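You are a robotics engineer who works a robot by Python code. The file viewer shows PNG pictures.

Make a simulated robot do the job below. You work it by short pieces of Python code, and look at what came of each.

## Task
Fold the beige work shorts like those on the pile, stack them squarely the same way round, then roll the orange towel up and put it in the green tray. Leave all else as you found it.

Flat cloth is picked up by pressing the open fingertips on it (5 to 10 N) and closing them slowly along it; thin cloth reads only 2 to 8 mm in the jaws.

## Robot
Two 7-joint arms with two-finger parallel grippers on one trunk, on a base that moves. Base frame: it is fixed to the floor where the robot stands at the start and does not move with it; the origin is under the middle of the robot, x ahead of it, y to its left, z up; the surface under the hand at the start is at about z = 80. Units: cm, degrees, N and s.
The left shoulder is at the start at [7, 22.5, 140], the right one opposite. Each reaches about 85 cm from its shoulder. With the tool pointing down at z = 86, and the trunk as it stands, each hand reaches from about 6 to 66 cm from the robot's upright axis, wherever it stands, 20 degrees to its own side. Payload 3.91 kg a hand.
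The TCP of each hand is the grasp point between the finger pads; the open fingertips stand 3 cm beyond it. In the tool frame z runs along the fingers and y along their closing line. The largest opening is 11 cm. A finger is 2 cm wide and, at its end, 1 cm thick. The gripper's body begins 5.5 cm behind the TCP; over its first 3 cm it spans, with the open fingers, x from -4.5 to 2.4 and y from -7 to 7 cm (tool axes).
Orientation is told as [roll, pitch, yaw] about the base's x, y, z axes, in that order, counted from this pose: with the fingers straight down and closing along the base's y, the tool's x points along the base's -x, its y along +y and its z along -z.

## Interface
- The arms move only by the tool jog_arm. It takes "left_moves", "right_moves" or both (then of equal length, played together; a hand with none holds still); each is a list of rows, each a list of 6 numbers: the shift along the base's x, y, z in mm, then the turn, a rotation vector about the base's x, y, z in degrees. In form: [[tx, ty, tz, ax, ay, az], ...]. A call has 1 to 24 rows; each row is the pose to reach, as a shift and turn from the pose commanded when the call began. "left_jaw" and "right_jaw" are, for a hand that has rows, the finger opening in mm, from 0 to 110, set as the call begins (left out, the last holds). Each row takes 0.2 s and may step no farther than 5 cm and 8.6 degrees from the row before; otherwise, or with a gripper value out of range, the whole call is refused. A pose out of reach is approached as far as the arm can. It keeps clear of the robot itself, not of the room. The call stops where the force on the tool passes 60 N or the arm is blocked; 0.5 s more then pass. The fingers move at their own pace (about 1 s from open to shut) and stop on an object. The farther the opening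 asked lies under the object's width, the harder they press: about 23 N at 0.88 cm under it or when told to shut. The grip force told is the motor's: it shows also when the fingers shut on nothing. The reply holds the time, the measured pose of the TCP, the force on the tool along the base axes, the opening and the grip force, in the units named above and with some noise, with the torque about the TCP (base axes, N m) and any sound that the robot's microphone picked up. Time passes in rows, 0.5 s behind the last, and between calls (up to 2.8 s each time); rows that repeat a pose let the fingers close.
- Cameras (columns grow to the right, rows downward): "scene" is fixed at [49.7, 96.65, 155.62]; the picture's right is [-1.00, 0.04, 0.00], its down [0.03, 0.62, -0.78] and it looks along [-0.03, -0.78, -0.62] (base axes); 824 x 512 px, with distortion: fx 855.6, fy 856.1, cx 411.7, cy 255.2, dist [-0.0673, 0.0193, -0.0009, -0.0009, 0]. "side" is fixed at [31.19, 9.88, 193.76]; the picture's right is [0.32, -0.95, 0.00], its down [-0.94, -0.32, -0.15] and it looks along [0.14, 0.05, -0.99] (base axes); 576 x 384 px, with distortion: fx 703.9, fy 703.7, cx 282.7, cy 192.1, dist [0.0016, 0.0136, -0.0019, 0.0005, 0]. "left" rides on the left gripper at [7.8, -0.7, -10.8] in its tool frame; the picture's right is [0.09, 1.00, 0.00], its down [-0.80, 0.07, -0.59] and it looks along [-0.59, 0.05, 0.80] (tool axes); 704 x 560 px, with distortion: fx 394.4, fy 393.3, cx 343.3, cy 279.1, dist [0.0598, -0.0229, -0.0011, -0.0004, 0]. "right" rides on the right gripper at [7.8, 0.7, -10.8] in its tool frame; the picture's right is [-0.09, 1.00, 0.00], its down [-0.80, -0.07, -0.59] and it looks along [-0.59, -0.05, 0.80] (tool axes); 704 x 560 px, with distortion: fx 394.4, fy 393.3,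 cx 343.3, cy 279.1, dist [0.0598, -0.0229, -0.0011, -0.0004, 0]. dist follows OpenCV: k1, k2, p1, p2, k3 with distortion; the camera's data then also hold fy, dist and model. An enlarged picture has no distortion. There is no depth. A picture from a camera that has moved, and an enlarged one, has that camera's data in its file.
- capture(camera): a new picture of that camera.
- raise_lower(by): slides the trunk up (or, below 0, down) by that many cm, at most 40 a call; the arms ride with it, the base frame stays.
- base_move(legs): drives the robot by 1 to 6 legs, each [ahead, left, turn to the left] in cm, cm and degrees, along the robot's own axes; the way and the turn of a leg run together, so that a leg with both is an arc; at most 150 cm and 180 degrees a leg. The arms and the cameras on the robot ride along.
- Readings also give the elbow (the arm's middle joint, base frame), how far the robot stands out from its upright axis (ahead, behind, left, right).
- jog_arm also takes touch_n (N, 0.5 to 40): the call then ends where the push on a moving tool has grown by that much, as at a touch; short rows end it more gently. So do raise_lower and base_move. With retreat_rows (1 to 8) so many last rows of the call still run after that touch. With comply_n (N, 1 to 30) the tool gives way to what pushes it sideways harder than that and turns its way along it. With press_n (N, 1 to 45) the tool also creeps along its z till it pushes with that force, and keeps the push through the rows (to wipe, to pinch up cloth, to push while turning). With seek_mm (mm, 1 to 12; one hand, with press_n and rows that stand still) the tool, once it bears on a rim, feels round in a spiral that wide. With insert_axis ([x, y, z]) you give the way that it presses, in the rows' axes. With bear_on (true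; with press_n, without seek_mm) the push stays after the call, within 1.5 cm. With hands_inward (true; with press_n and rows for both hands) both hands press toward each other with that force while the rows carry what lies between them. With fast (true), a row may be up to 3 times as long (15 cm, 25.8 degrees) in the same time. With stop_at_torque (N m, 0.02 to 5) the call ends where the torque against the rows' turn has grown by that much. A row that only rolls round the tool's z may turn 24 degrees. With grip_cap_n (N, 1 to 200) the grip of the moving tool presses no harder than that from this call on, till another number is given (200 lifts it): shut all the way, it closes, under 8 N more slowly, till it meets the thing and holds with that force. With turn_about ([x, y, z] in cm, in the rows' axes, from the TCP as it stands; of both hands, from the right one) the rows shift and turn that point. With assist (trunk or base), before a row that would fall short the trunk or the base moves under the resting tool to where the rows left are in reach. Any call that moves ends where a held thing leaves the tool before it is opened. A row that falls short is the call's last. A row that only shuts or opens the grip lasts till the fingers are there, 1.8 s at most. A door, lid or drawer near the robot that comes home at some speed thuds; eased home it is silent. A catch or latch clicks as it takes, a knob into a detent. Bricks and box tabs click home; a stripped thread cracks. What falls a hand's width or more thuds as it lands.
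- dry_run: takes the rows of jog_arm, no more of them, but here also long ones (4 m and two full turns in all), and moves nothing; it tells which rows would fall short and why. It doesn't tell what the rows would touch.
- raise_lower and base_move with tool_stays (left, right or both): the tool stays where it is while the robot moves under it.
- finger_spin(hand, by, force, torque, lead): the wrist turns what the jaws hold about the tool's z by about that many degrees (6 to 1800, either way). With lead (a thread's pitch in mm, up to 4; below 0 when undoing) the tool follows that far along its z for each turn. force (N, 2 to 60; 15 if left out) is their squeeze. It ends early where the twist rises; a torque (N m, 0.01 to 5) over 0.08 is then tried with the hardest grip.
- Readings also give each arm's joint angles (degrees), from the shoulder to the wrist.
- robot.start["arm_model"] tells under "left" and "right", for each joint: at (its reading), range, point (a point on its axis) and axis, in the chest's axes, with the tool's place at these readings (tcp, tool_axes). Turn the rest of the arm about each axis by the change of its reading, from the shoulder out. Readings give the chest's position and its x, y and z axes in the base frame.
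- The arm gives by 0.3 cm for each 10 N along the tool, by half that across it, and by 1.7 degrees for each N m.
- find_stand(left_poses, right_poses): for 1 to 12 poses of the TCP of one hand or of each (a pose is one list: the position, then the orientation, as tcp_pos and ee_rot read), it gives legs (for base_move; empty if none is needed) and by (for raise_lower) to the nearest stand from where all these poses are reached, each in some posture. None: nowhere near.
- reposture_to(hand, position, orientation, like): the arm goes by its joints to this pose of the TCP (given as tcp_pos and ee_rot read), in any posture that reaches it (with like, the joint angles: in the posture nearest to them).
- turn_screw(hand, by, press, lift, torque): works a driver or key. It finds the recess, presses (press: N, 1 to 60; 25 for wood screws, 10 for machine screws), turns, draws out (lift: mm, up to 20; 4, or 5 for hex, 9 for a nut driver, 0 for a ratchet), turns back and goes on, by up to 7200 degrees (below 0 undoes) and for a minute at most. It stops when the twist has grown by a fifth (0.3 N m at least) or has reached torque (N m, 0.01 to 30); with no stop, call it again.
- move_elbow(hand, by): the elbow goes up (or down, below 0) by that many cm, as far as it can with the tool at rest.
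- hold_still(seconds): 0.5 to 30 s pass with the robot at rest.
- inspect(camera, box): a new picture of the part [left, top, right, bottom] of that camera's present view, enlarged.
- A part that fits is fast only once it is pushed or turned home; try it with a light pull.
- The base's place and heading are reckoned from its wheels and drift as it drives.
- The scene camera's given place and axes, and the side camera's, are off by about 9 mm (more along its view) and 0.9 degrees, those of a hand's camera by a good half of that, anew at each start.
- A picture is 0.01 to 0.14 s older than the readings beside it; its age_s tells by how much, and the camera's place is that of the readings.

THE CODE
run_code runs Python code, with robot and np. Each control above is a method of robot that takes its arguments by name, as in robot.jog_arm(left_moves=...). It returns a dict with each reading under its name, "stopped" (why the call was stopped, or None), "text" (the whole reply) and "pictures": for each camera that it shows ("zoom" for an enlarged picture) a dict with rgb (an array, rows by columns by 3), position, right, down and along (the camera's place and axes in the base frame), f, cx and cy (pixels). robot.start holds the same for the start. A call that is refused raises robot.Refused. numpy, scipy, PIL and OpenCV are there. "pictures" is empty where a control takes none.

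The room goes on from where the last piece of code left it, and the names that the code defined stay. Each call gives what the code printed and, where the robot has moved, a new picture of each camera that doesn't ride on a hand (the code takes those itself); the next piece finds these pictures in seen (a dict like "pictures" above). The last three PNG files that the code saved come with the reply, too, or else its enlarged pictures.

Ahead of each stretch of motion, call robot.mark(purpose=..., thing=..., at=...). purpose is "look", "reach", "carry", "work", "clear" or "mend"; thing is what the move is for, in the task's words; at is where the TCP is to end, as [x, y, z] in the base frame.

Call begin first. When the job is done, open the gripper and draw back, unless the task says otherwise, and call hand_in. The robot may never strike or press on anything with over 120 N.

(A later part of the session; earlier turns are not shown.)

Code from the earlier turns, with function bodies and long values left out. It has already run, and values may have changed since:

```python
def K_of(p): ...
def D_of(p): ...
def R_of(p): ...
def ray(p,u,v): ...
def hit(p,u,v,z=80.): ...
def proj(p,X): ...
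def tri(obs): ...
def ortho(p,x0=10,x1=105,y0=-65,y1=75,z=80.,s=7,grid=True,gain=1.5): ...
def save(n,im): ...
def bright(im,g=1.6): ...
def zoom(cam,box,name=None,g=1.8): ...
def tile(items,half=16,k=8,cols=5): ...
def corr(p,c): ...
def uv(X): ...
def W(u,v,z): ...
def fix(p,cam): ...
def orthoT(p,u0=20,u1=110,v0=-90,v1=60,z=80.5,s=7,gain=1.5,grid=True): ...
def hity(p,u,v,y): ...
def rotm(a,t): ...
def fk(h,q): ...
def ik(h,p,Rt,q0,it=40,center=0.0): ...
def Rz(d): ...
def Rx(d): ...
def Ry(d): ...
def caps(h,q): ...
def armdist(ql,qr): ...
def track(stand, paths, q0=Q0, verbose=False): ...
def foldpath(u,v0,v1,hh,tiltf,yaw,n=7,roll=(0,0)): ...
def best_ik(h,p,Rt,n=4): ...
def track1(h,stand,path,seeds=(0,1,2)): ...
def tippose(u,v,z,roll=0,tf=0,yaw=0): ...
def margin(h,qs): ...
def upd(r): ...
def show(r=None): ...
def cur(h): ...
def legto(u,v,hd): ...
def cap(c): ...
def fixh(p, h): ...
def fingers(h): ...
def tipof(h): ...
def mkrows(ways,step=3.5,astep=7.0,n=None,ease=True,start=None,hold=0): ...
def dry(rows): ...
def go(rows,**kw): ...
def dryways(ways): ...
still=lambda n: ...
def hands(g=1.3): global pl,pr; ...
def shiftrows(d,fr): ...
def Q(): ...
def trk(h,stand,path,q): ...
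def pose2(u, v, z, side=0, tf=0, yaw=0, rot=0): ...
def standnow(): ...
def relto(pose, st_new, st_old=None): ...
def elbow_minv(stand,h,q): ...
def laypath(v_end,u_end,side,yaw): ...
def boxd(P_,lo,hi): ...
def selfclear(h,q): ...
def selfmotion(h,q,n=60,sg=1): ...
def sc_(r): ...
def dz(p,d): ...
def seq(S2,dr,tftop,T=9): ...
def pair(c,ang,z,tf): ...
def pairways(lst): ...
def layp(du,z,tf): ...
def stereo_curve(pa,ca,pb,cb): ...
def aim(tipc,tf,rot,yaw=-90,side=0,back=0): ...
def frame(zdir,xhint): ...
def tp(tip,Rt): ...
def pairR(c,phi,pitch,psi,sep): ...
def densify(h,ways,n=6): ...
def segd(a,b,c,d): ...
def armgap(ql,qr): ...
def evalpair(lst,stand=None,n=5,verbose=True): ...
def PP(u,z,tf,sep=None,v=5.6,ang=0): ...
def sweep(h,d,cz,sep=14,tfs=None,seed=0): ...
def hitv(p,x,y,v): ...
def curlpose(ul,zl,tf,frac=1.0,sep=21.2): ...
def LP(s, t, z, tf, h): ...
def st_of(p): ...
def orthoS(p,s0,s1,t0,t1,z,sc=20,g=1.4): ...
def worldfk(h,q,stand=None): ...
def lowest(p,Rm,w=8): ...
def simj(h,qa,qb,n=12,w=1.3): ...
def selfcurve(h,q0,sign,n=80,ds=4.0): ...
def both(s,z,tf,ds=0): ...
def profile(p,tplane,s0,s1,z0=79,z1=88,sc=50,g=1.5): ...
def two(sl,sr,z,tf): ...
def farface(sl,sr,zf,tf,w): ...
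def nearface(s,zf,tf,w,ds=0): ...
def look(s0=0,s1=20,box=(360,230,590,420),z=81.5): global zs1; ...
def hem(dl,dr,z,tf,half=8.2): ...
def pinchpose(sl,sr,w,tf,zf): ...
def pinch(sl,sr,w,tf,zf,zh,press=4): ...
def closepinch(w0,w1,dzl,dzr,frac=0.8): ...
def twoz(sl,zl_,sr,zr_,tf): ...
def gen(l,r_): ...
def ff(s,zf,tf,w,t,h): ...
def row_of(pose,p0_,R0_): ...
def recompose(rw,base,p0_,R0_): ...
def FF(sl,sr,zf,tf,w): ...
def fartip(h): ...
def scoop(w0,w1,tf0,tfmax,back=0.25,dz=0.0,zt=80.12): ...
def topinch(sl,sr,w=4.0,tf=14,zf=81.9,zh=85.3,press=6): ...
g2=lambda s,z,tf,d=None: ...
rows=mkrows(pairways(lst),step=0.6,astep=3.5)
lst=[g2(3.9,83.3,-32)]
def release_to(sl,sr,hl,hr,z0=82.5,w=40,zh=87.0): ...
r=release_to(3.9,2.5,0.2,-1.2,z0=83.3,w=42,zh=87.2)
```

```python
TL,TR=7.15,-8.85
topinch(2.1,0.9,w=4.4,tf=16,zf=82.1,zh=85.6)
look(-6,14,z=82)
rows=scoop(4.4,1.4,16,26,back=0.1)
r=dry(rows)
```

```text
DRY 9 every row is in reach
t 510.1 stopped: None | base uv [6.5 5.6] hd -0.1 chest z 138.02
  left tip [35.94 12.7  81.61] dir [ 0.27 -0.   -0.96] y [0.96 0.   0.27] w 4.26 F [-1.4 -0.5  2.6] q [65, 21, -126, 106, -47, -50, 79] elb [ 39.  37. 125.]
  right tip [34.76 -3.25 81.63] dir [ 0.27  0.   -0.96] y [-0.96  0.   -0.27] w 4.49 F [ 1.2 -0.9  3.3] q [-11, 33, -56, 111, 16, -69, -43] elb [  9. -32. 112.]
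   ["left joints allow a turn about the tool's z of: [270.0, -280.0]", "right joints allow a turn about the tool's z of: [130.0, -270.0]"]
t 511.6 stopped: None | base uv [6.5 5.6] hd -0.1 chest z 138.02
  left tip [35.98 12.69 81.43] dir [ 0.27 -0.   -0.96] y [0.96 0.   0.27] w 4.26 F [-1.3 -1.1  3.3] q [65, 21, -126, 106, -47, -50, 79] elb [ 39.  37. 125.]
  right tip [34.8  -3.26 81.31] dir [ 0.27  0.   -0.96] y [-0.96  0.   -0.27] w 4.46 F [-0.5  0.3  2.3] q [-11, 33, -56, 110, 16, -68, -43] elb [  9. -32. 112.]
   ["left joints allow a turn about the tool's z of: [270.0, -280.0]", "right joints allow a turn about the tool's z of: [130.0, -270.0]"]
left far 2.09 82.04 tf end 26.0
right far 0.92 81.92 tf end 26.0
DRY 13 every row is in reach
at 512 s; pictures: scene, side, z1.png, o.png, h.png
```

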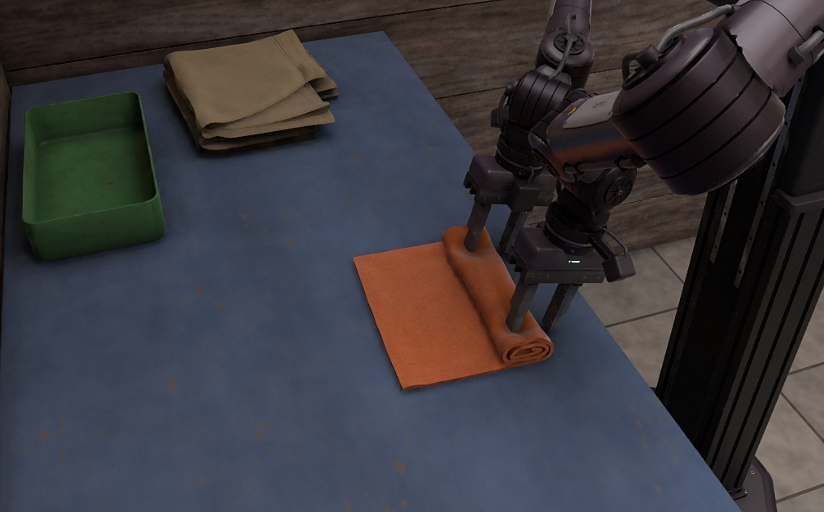

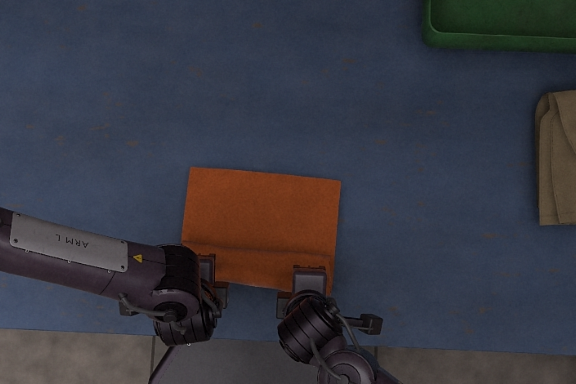

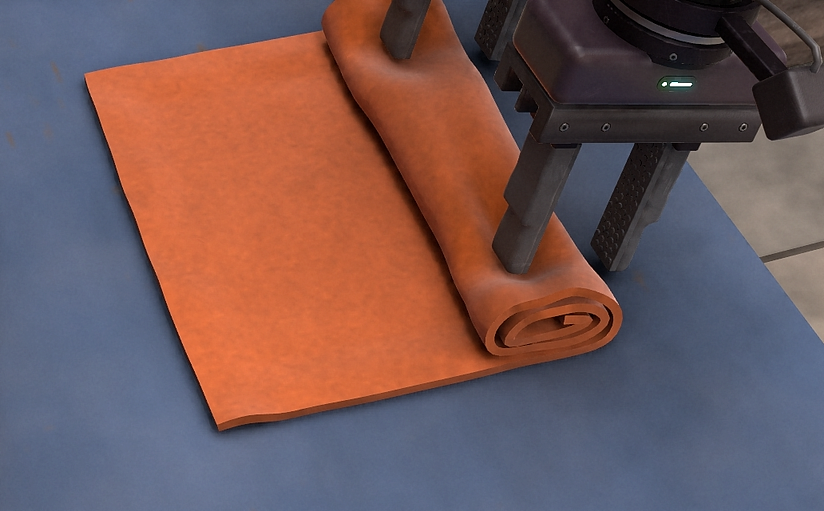

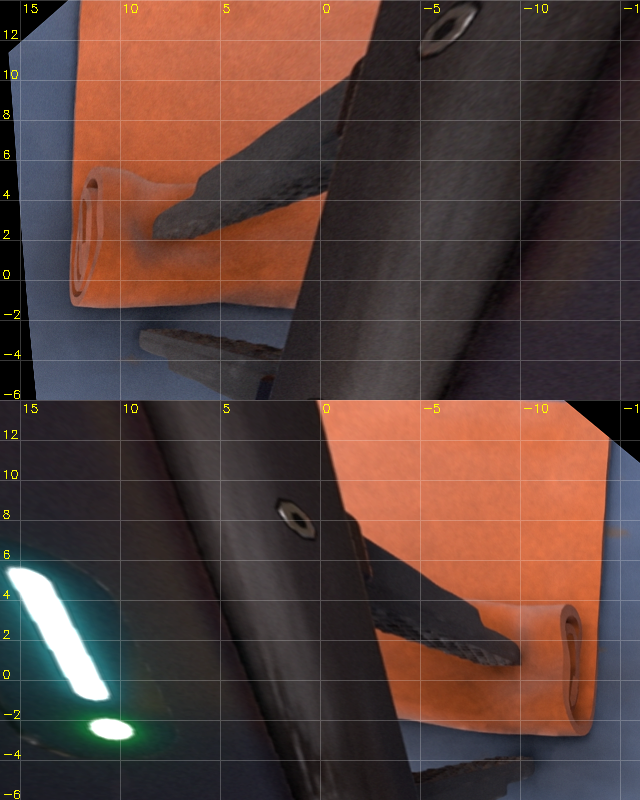

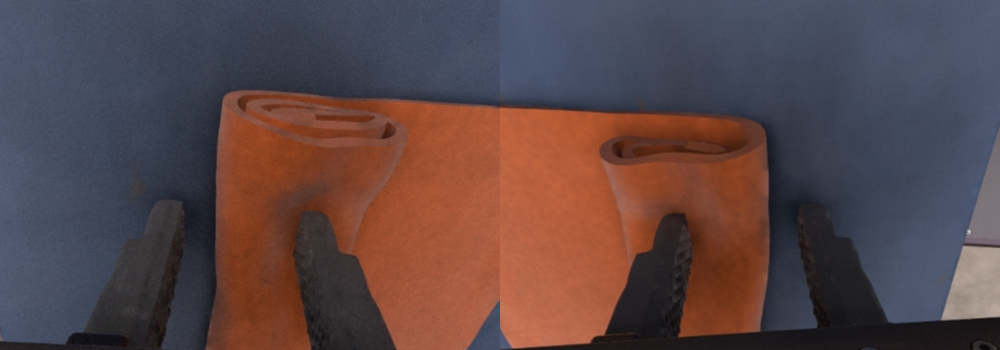

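```python
rows=scoop(4.35,1.6,16,27,back=0.15,dz=-0.25)
r=dry(rows);assert 'every row' in r['text']
robot.mark(purpose='work',thing='orange towel',at=list(map(float,W(*cur('left')[0]))))
r=go(rows,left_jaw=0,right_jaw=0,grip_cap_n=7.5)
look(-6,14,z=82)
```

```text
left far 2.07 82.03 tf end 27.0
right far 0.89 81.91 tf end 27.0
DRY 12 every row is in reach
t 514.6 stopped: None | base uv [6.5 5.6] hd -0.1 chest z 138.02
  left tip [37.13 12.75 81.45] dir [ 0.45 -0.   -0.89] y [0.89 0.   0.45] w 1.98 F [-1.7 -1.5  4.4] q [64, 18, -132, 106, -39, -63, 78] elb [ 39.  36. 124.]
  right tip [36.02 -3.22 81.35] dir [ 0.46  0.01 -0.89] y [-0.89 -0.   -0.46] w 2.02 F [-0.7  0.3  3.7] q [0, 37, -78, 108, 41, -60, -48] elb [ 14. -33. 113.]
   ["left joints allow a turn about the tool's z of: [280.0, -280.0]", "right joints allow a turn about the tool's z of: [180.0, -270.0]"]
at 515 s; pictures: scene, side, z1.png, o.png, h.png
```

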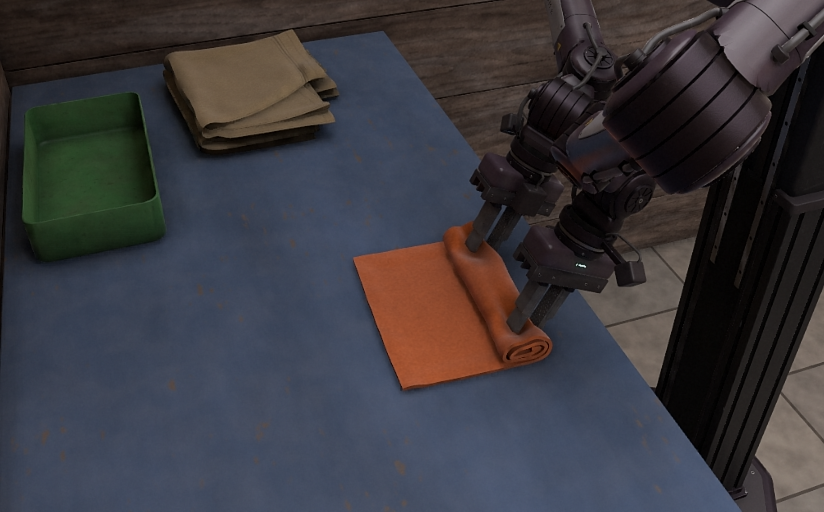

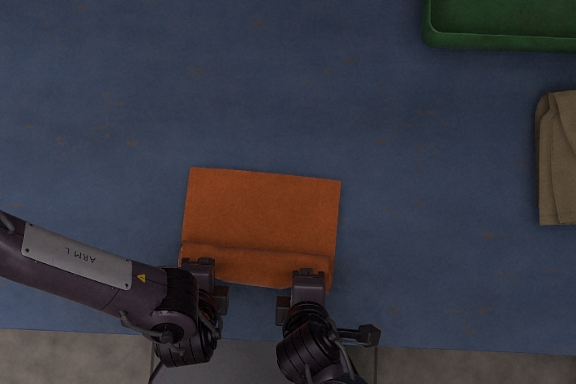

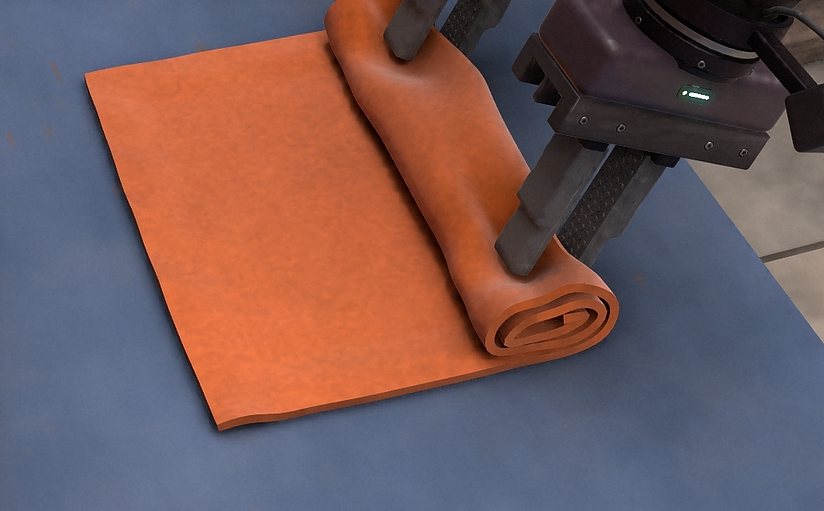

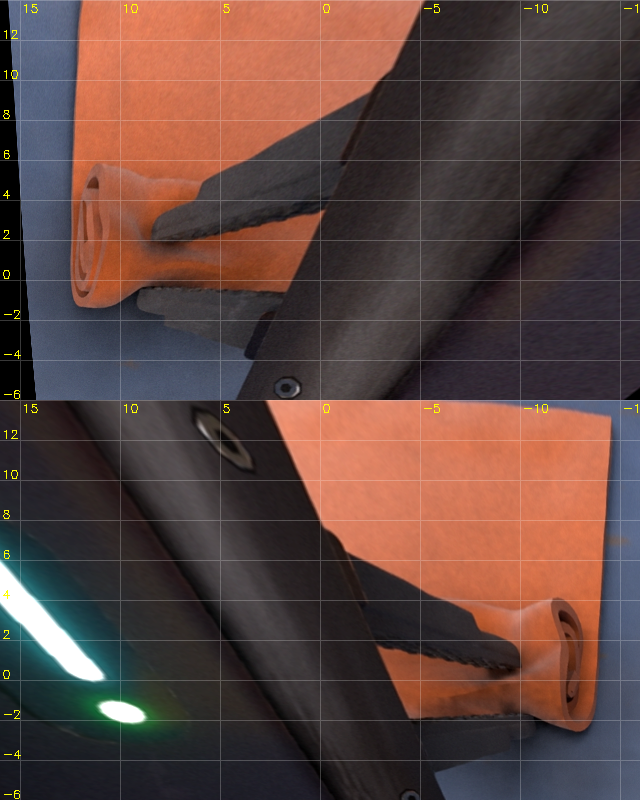

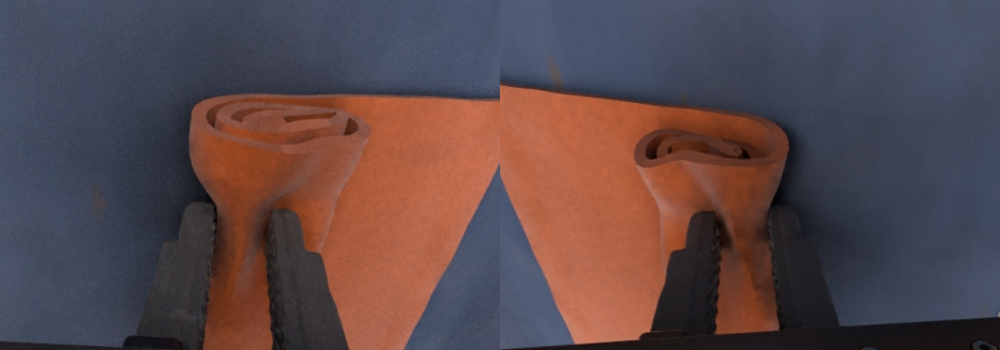

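```python
D=1.15
lst=[g2(0.7,81.8,25),g2(-1.3,82.5,16),g2(-2.9,83.3,3),g2(-2.6,84.1,-12)]
rows=mkrows(pairways(lst),step=0.7,astep=4.5)
r=dry(rows)
if 'every row' in r['text']:
    robot.mark(purpose='work',thing='orange towel',at=list(map(float,W(*lst[-1]['left'][0]))))
    r=go(rows,grip_cap_n=15)
    look(-8,12,z=82)
```

```text
DRY 12 every row is in reach
t 517.6 stopped: None | base uv [6.5 5.6] hd -0.1 chest z 138.0
  left tip [33.54 12.74 83.94] dir [-0.21  0.   -0.98] y [ 0.98 -0.   -0.21] w 1.15 F [-1.1 -0.5 -0.7] q [66, 23, -114, 100, -63, -15, 75] elb [ 39.  38. 126.]
  right tip [32.31 -3.21 83.97] dir [-0.21 -0.01 -0.98] y [-0.98 -0.    0.21] w 1.2 F [-1.3  1.1 -1.9] q [-21, 4, -24, 108, -2, -98, -64] elb [  4. -18. 109.]
   ["left joints allow a turn about the tool's z of: [260.0, -110.0]", "right joints allow a turn about the tool's z of: [40.0, -130.0]"]
at 518 s; pictures: scene, side, z1.png, o.png, h.png
```

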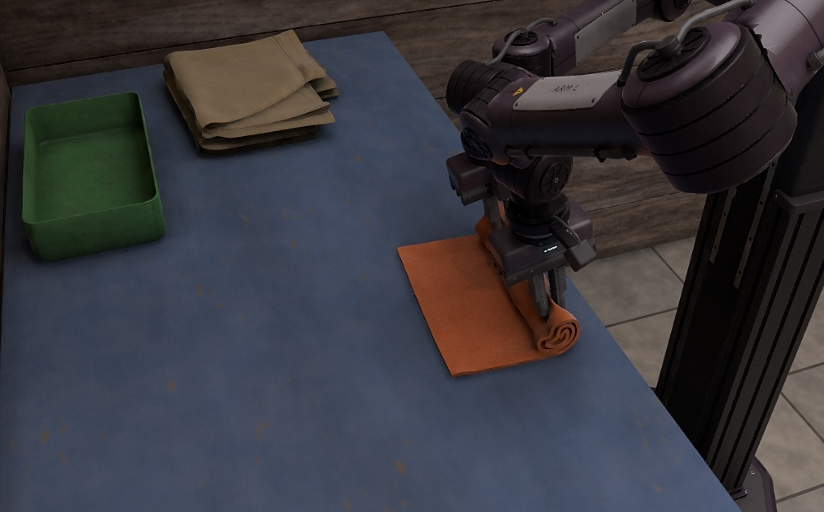

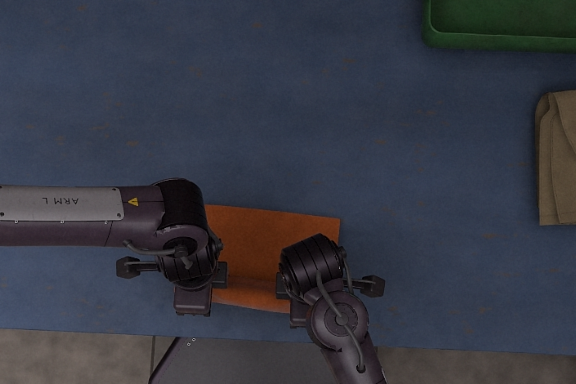

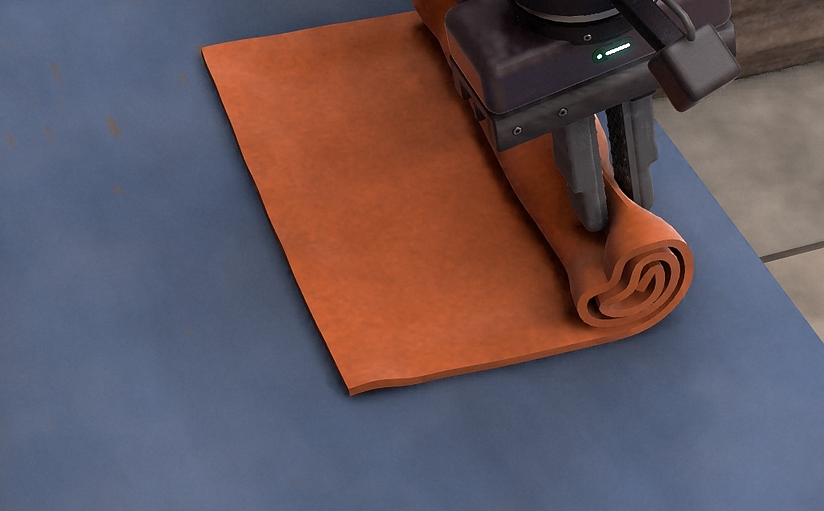

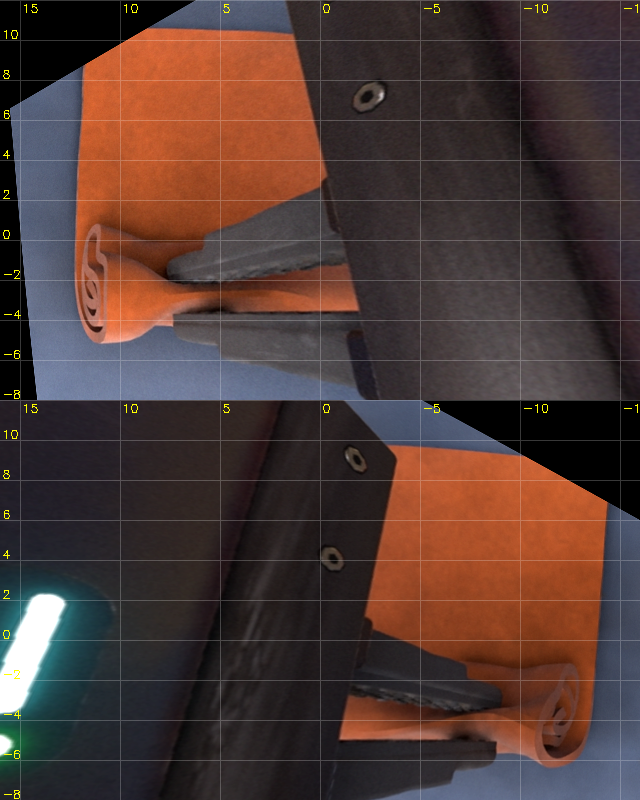

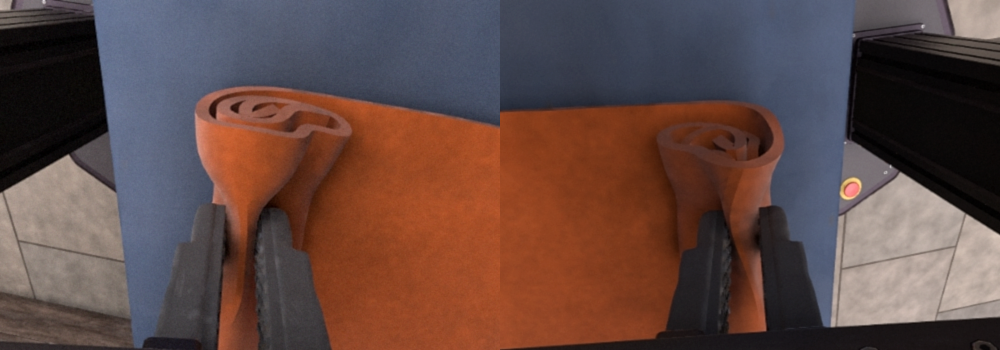

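```python
D=1.2;TL,TR=6.9,-9.1
lst=[g2(-1.7,84.6,-21),g2(-0.3,84.8,-27),g2(1.3,84.55,-30),g2(2.8,83.9,-31.5)]
rows=mkrows(pairways(lst),step=0.6,astep=3.5)
r=dry(rows)
if 'every row' in r['text']:
    robot.mark(purpose='work',thing='orange towel',at=list(map(float,W(*lst[-1]['left'][0]))))
    r=go(rows)
    look(-8,12,z=82)
```

```text
DRY 13 every row is in reach
t 520.6 stopped: None | base uv [6.5 5.6] hd -0.1 chest z 137.97
  left tip [38.89 12.5  83.86] dir [-0.52 -0.   -0.85] y [ 0.85  0.   -0.52] w 1.08 F [-1.  -1.  -0.4] q [69, 11, -116, 69, -71, 18, 59] elb [ 41.  32. 126.]
  right tip [37.65 -3.54 83.89] dir [-0.52  0.01 -0.85] y [-0.85 -0.    0.52] w 1.13 F [-1.   3.7 -0.4] q [-2, -8, -12, 84, -2, -115, -73] elb [ 14. -12. 108.]
   ["left joints allow a turn about the tool's z of: [250.0, -120.0]", "right joints allow a turn about the tool's z of: [30.0, 0.0]"]
at 521 s; pictures: scene, side, z1.png, o.png, h.png
```

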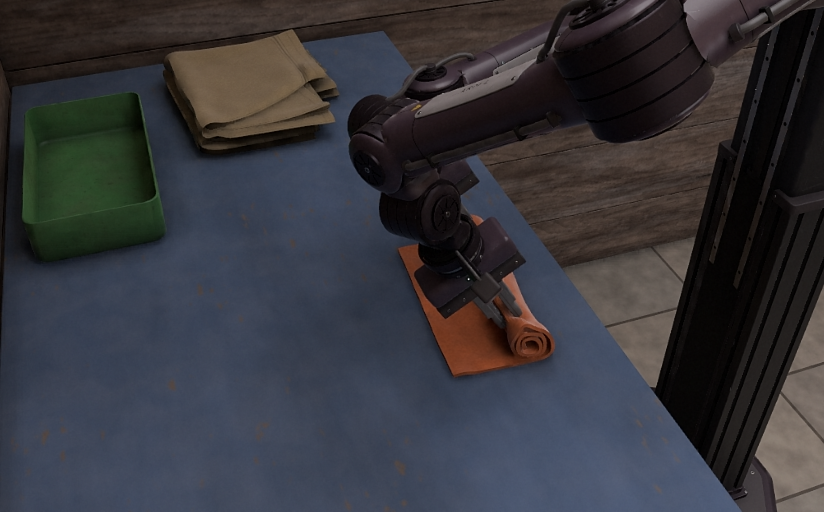

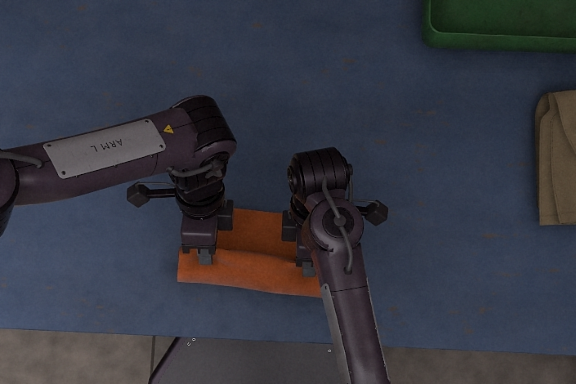

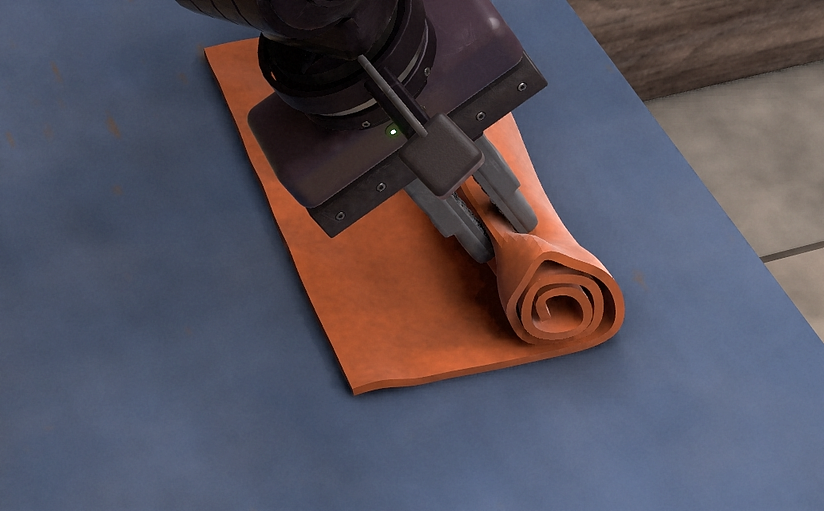

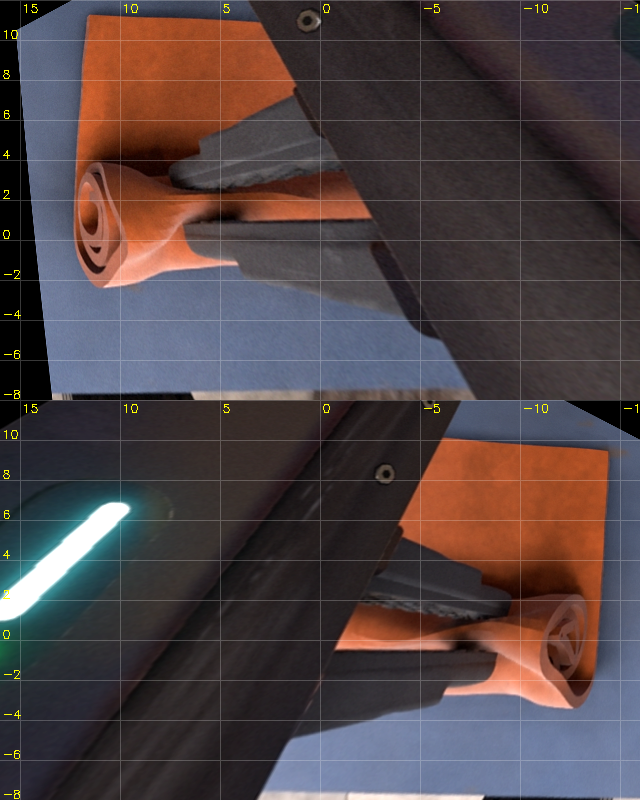

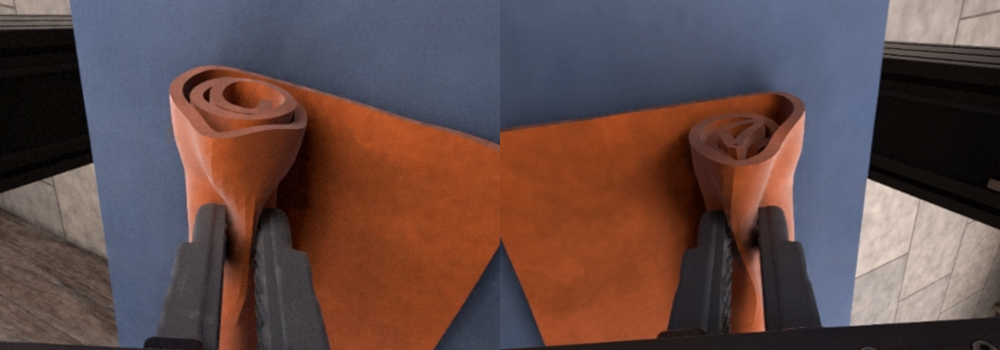

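```python
lst=[g2(3.9,83.2,-32)]
rows=mkrows(pairways(lst),step=0.5,astep=3)
r=dry(rows);assert 'every row' in r['text']
robot.mark(purpose='work',thing='orange towel',at=list(map(float,W(*lst[-1]['left'][0]))))
r=go(rows)
r=release_to(3.9,2.7,0.6,-0.6,z0=83.2,w=46,zh=87.5)
look(-6,14,z=82)
```

```text
DRY 5 every row is in reach
t 522.2 stopped: None | base uv [6.5 5.6] hd -0.1 chest z 137.96
  left tip [39.81 12.5  83.19] dir [-0.53  0.01 -0.85] y [ 0.85 -0.   -0.53] w 1.08 F [-2.1  0.1  0. ] q [68, 8, -117, 64, -71, 20, 56] elb [ 41.  30. 126.]
  right tip [38.66 -3.5  83.16] dir [-0.53  0.   -0.85] y [-0.85  0.    0.53] w 1.13 F [-0.7  3.5  0.7] q [1, -9, -12, 80, -2, -114, -73] elb [ 16. -12. 108.]
   ["left joints allow a turn about the tool's z of: [250.0, -120.0]", "right joints allow a turn about the tool's z of: [40.0, 0.0]"]
DRY 14 every row is in reach
t 525.4 stopped: None | base uv [6.5 5.6] hd -0.1 chest z 137.98
  left tip [36.6  12.55 87.54] dir [ 0.05 -0.01 -1.  ] y [ 1.   -0.    0.05] w 4.58 F [-2.1  0.8 -0.7] q [74, 24, -118, 111, -61, -28, 84] elb [ 40.  39. 129.]
  right tip [35.37 -3.49 87.56] dir [ 0.04 -0.01 -1.  ] y [-1.    0.   -0.04] w 4.62 F [-0.8 -0.2 -1.7] q [-20, 15, -31, 118, -2, -90, -54] elb [  4. -24. 110.]
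   ["left joints allow a turn about the tool's z of: [270.0, -100.0]", "right joints allow a turn about the tool's z of: [280.0, -170.0]"]
at 525 s; pictures: scene, side, z1.png, o.png, h.png
```

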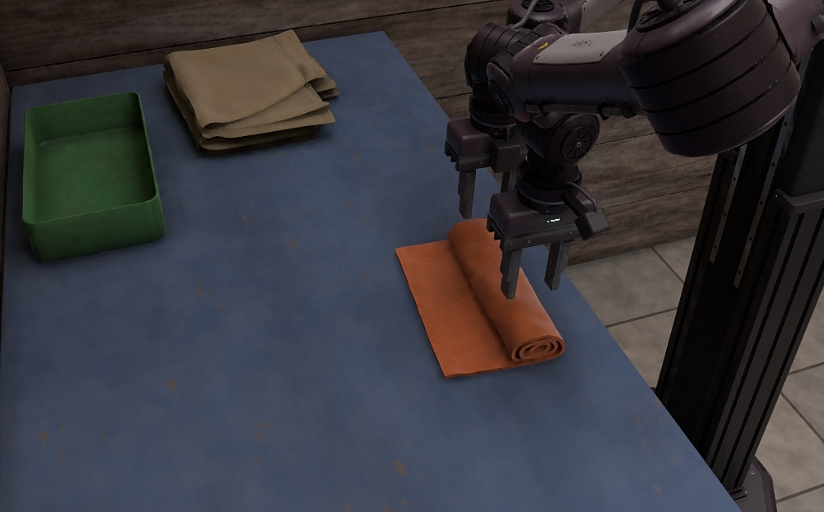

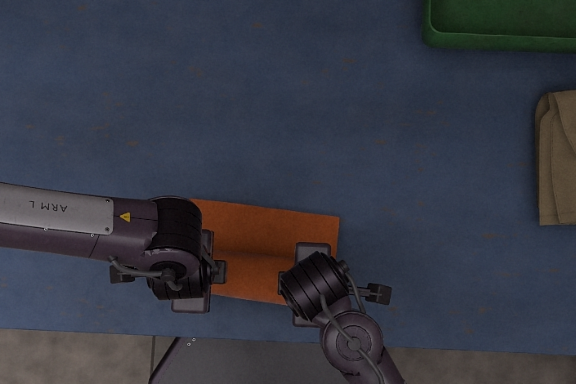

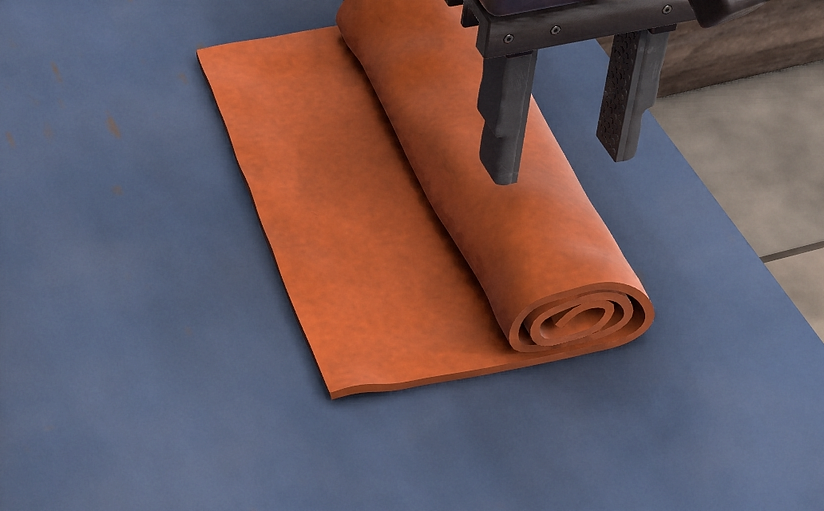

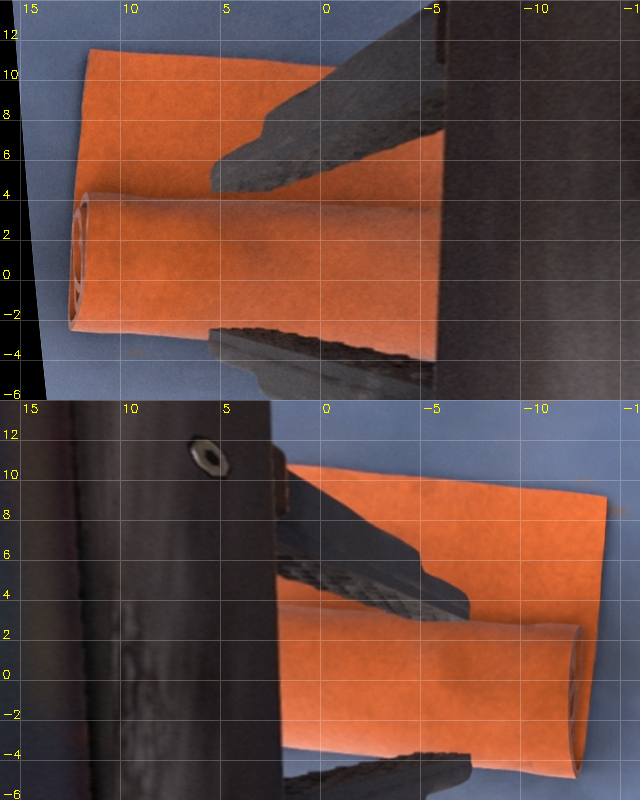

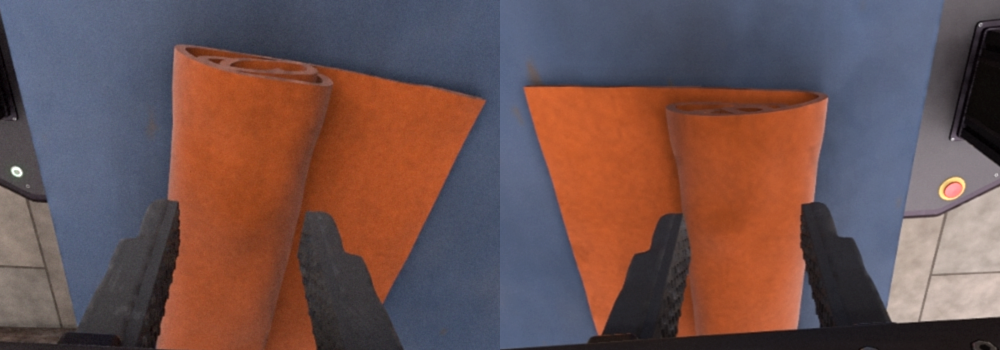

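```python
TL,TR=7.2,-8.7
topinch(0.7,-0.8,w=5.0,tf=15,zf=82.1,zh=85.8)
look(-8,12,z=82)
```

```text
DRY 10 every row is in reach
t 527.7 stopped: None | base uv [6.5 5.6] hd -0.1 chest z 137.9
  left tip [34.21 12.74 81.56] dir [ 0.26  0.   -0.97] y [0.97 0.01 0.26] w 4.99 F [-0.6 -0.2  2.2] q [66, 19, -128, 108, -49, -50, 83] elb [ 39.  36. 125.]
  right tip [32.84 -3.18 81.48] dir [ 0.26 -0.   -0.96] y [-0.96  0.   -0.26] w 5.04 F [-0.1 -2.1  2.8] q [-6, 37, -64, 112, 15, -70, -35] elb [ 11. -34. 113.]
   ["left joints allow a turn about the tool's z of: [270.0, -280.0]", "right joints allow a turn about the tool's z of: [150.0, -270.0]"]
t 529.0 stopped: None | base uv [6.5 5.6] hd -0.1 chest z 137.89
  left tip [34.28 12.69 81.33] dir [ 0.26  0.   -0.97] y [0.97 0.01 0.26] w 4.99 F [-1.   0.5  3.4] q [65, 19, -128, 107, -48, -50, 83] elb [ 39.  36. 125.]
  right tip [32.86 -3.19 81.28] dir [ 0.26 -0.   -0.96] y [-0.96  0.   -0.26] w 5.04 F [-0.6 -1.2  4.3] q [-6, 37, -64, 112, 15, -70, -35] elb [ 11. -34. 113.]
   ["left joints allow a turn about the tool's z of: [270.0, -280.0]", "right joints allow a turn about the tool's z of: [150.0, -270.0]"]
at 529 s; pictures: scene, side, z1.png, o.png, h.png
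```

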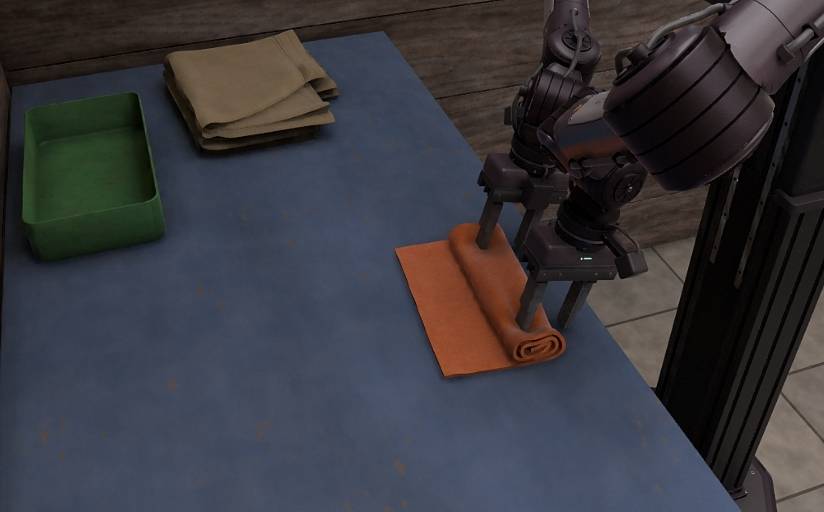

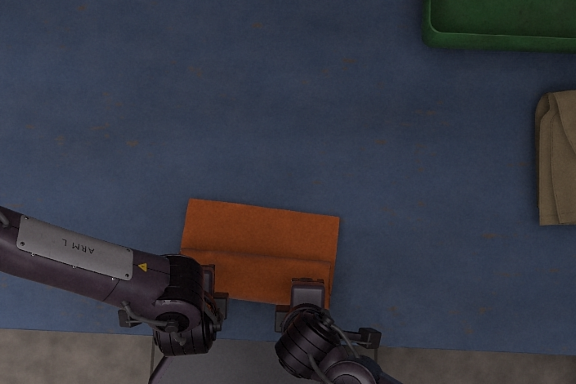

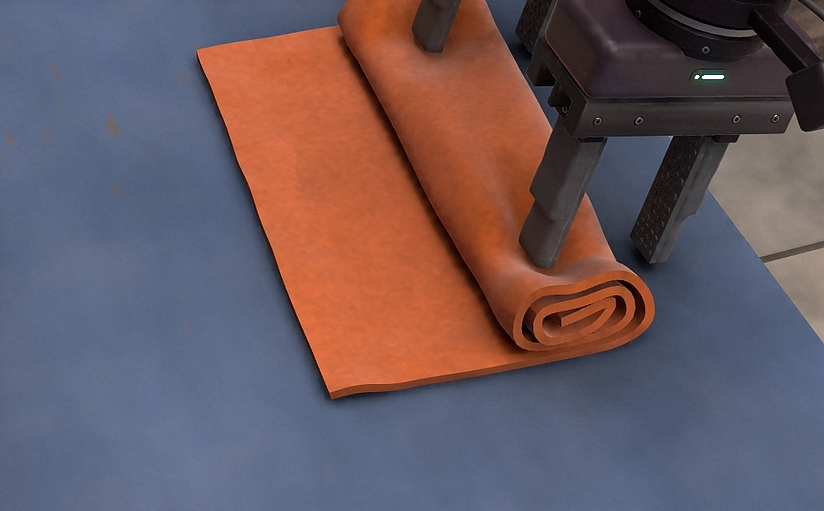

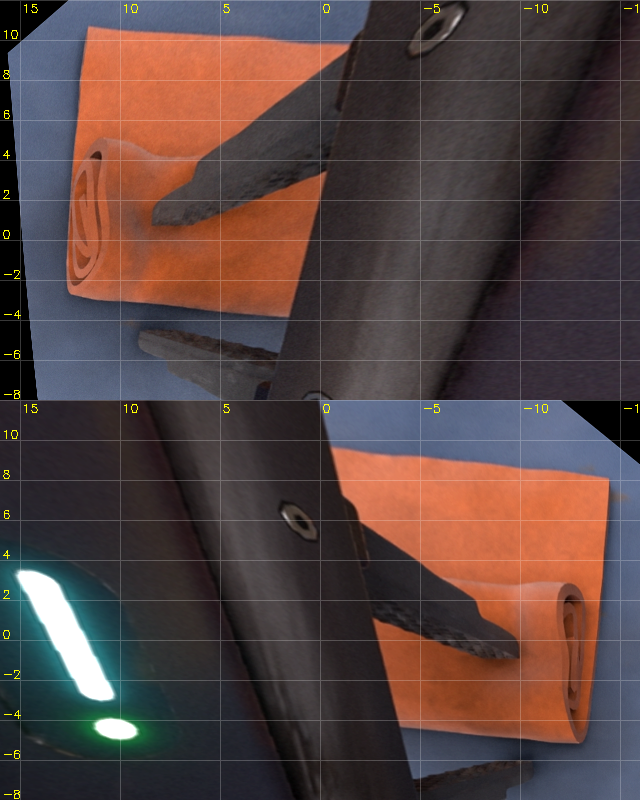

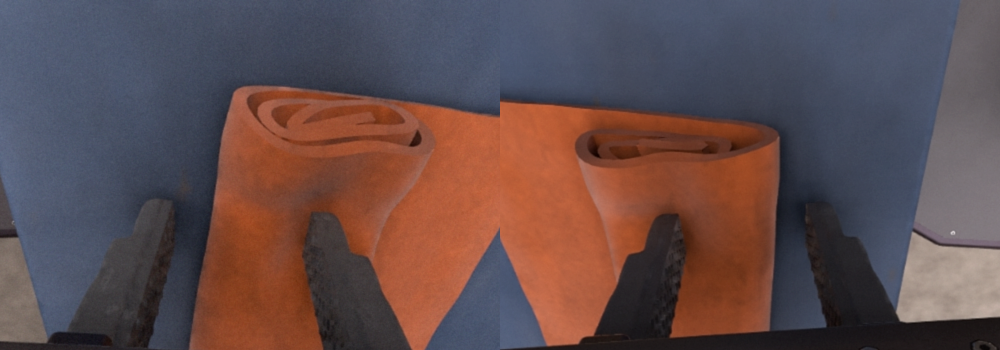

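```python
rows=scoop(5.0,1.7,15,26,back=0.15,dz=-0.2)
r=dry(rows);assert 'every row' in r['text']
robot.mark(purpose='work',thing='orange towel',at=list(map(float,W(*cur('left')[0]))))
r=go(rows,left_jaw=0,right_jaw=0,grip_cap_n=7.5)
look(-8,12,z=82)
```

```text
left far 0.7 81.98 tf end 26.0
right far -0.73 81.92 tf end 26.0
DRY 14 every row is in reach
t 533.3 stopped: None | base uv [6.5 5.6] hd -0.1 chest z 137.89
  left tip [35.77 12.73 81.48] dir [ 0.44  0.   -0.9 ] y [ 0.9  -0.    0.44] w 1.63 F [-1.6 -2.2  5.3] q [64, 17, -132, 107, -43, -64, 82] elb [ 39.  35. 124.]
  right tip [34.33 -3.11 81.44] dir [ 0.44  0.   -0.9 ] y [-0.9  -0.   -0.44] w 1.5 F [-1.8 -0.9  1.7] q [7, 39, -87, 109, 42, -63, -41] elb [ 16. -34. 114.]
   ["left joints allow a turn about the tool's z of: [280.0, -280.0]", "right joints allow a turn about the tool's z of: [210.0, -270.0]"]
at 533 s; pictures: scene, side, z1.png, o.png, h.png
```

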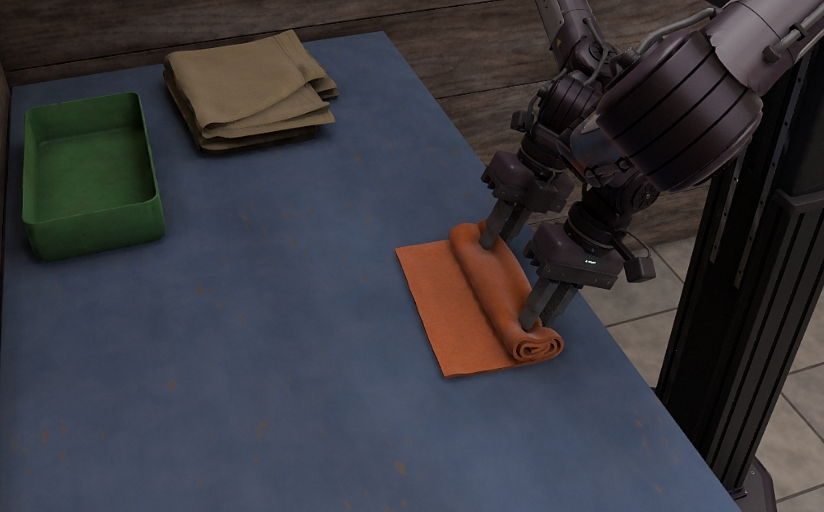

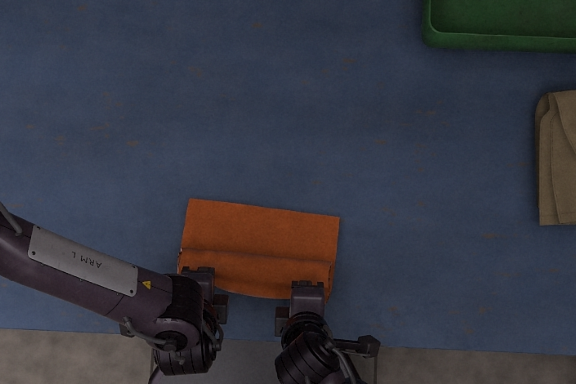

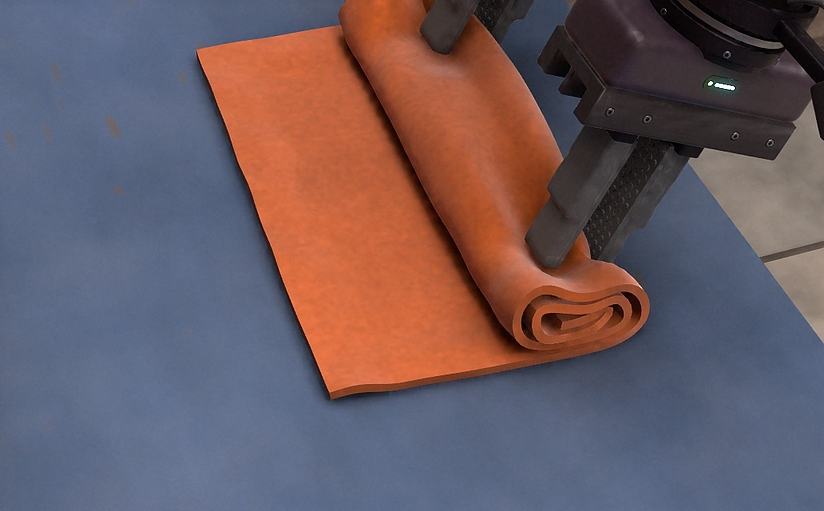

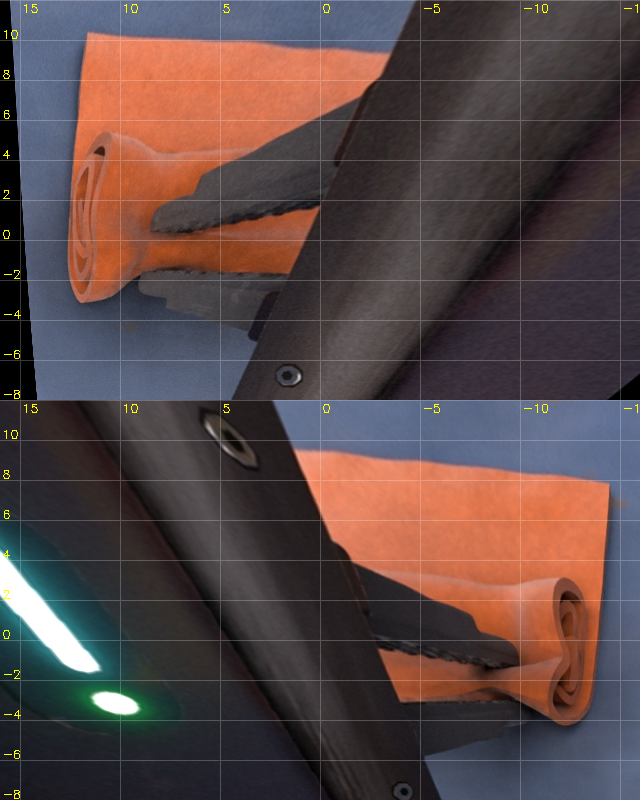

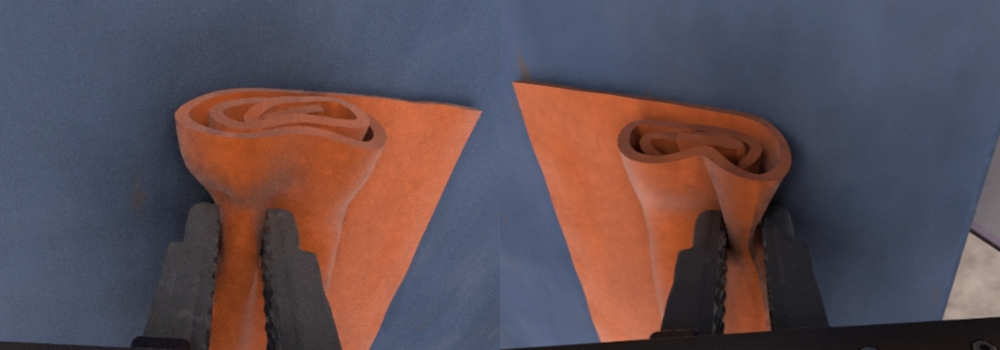

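```python
D=1.45
lst=[g2(-0.6,81.9,24),g2(-1.9,82.7,14),g2(-2.7,83.6,1),g2(-2.3,84.5,-12),g2(-1.2,85.0,-21)]
rows=mkrows(pairways(lst),step=0.7,astep=4.5)
r=dry(rows)
if 'every row' in r['text']:
    robot.mark(purpose='work',thing='orange towel',at=list(map(float,W(*lst[-1]['left'][0]))))
    r=go(rows,grip_cap_n=15)
    look(-8,12,z=82)
```

```text
DRY 13 every row is in reach
t 536.6 stopped: None | base uv [6.5 5.6] hd -0.1 chest z 137.91
  left tip [34.89 12.87 84.78] dir [-0.36  0.   -0.93] y [ 0.93  0.   -0.36] w 1.15 F [-1.7 -0.  -1.7] q [70, 20, -114, 92, -66, 0, 71] elb [ 40.  37. 127.]
  right tip [33.36 -3.07 84.83] dir [-0.36  0.   -0.93] y [-0.93 -0.    0.36] w 0.9 F [-0.4  1.1  0.5] q [-16, -5, -16, 102, -12, -108, -63] elb [  7. -14. 109.]
   ["left joints allow a turn about the tool's z of: [260.0, -110.0]", "right joints allow a turn about the tool's z of: [30.0, -20.0]"]
at 537 s; pictures: scene, side, z1.png, o.png, h.png
```

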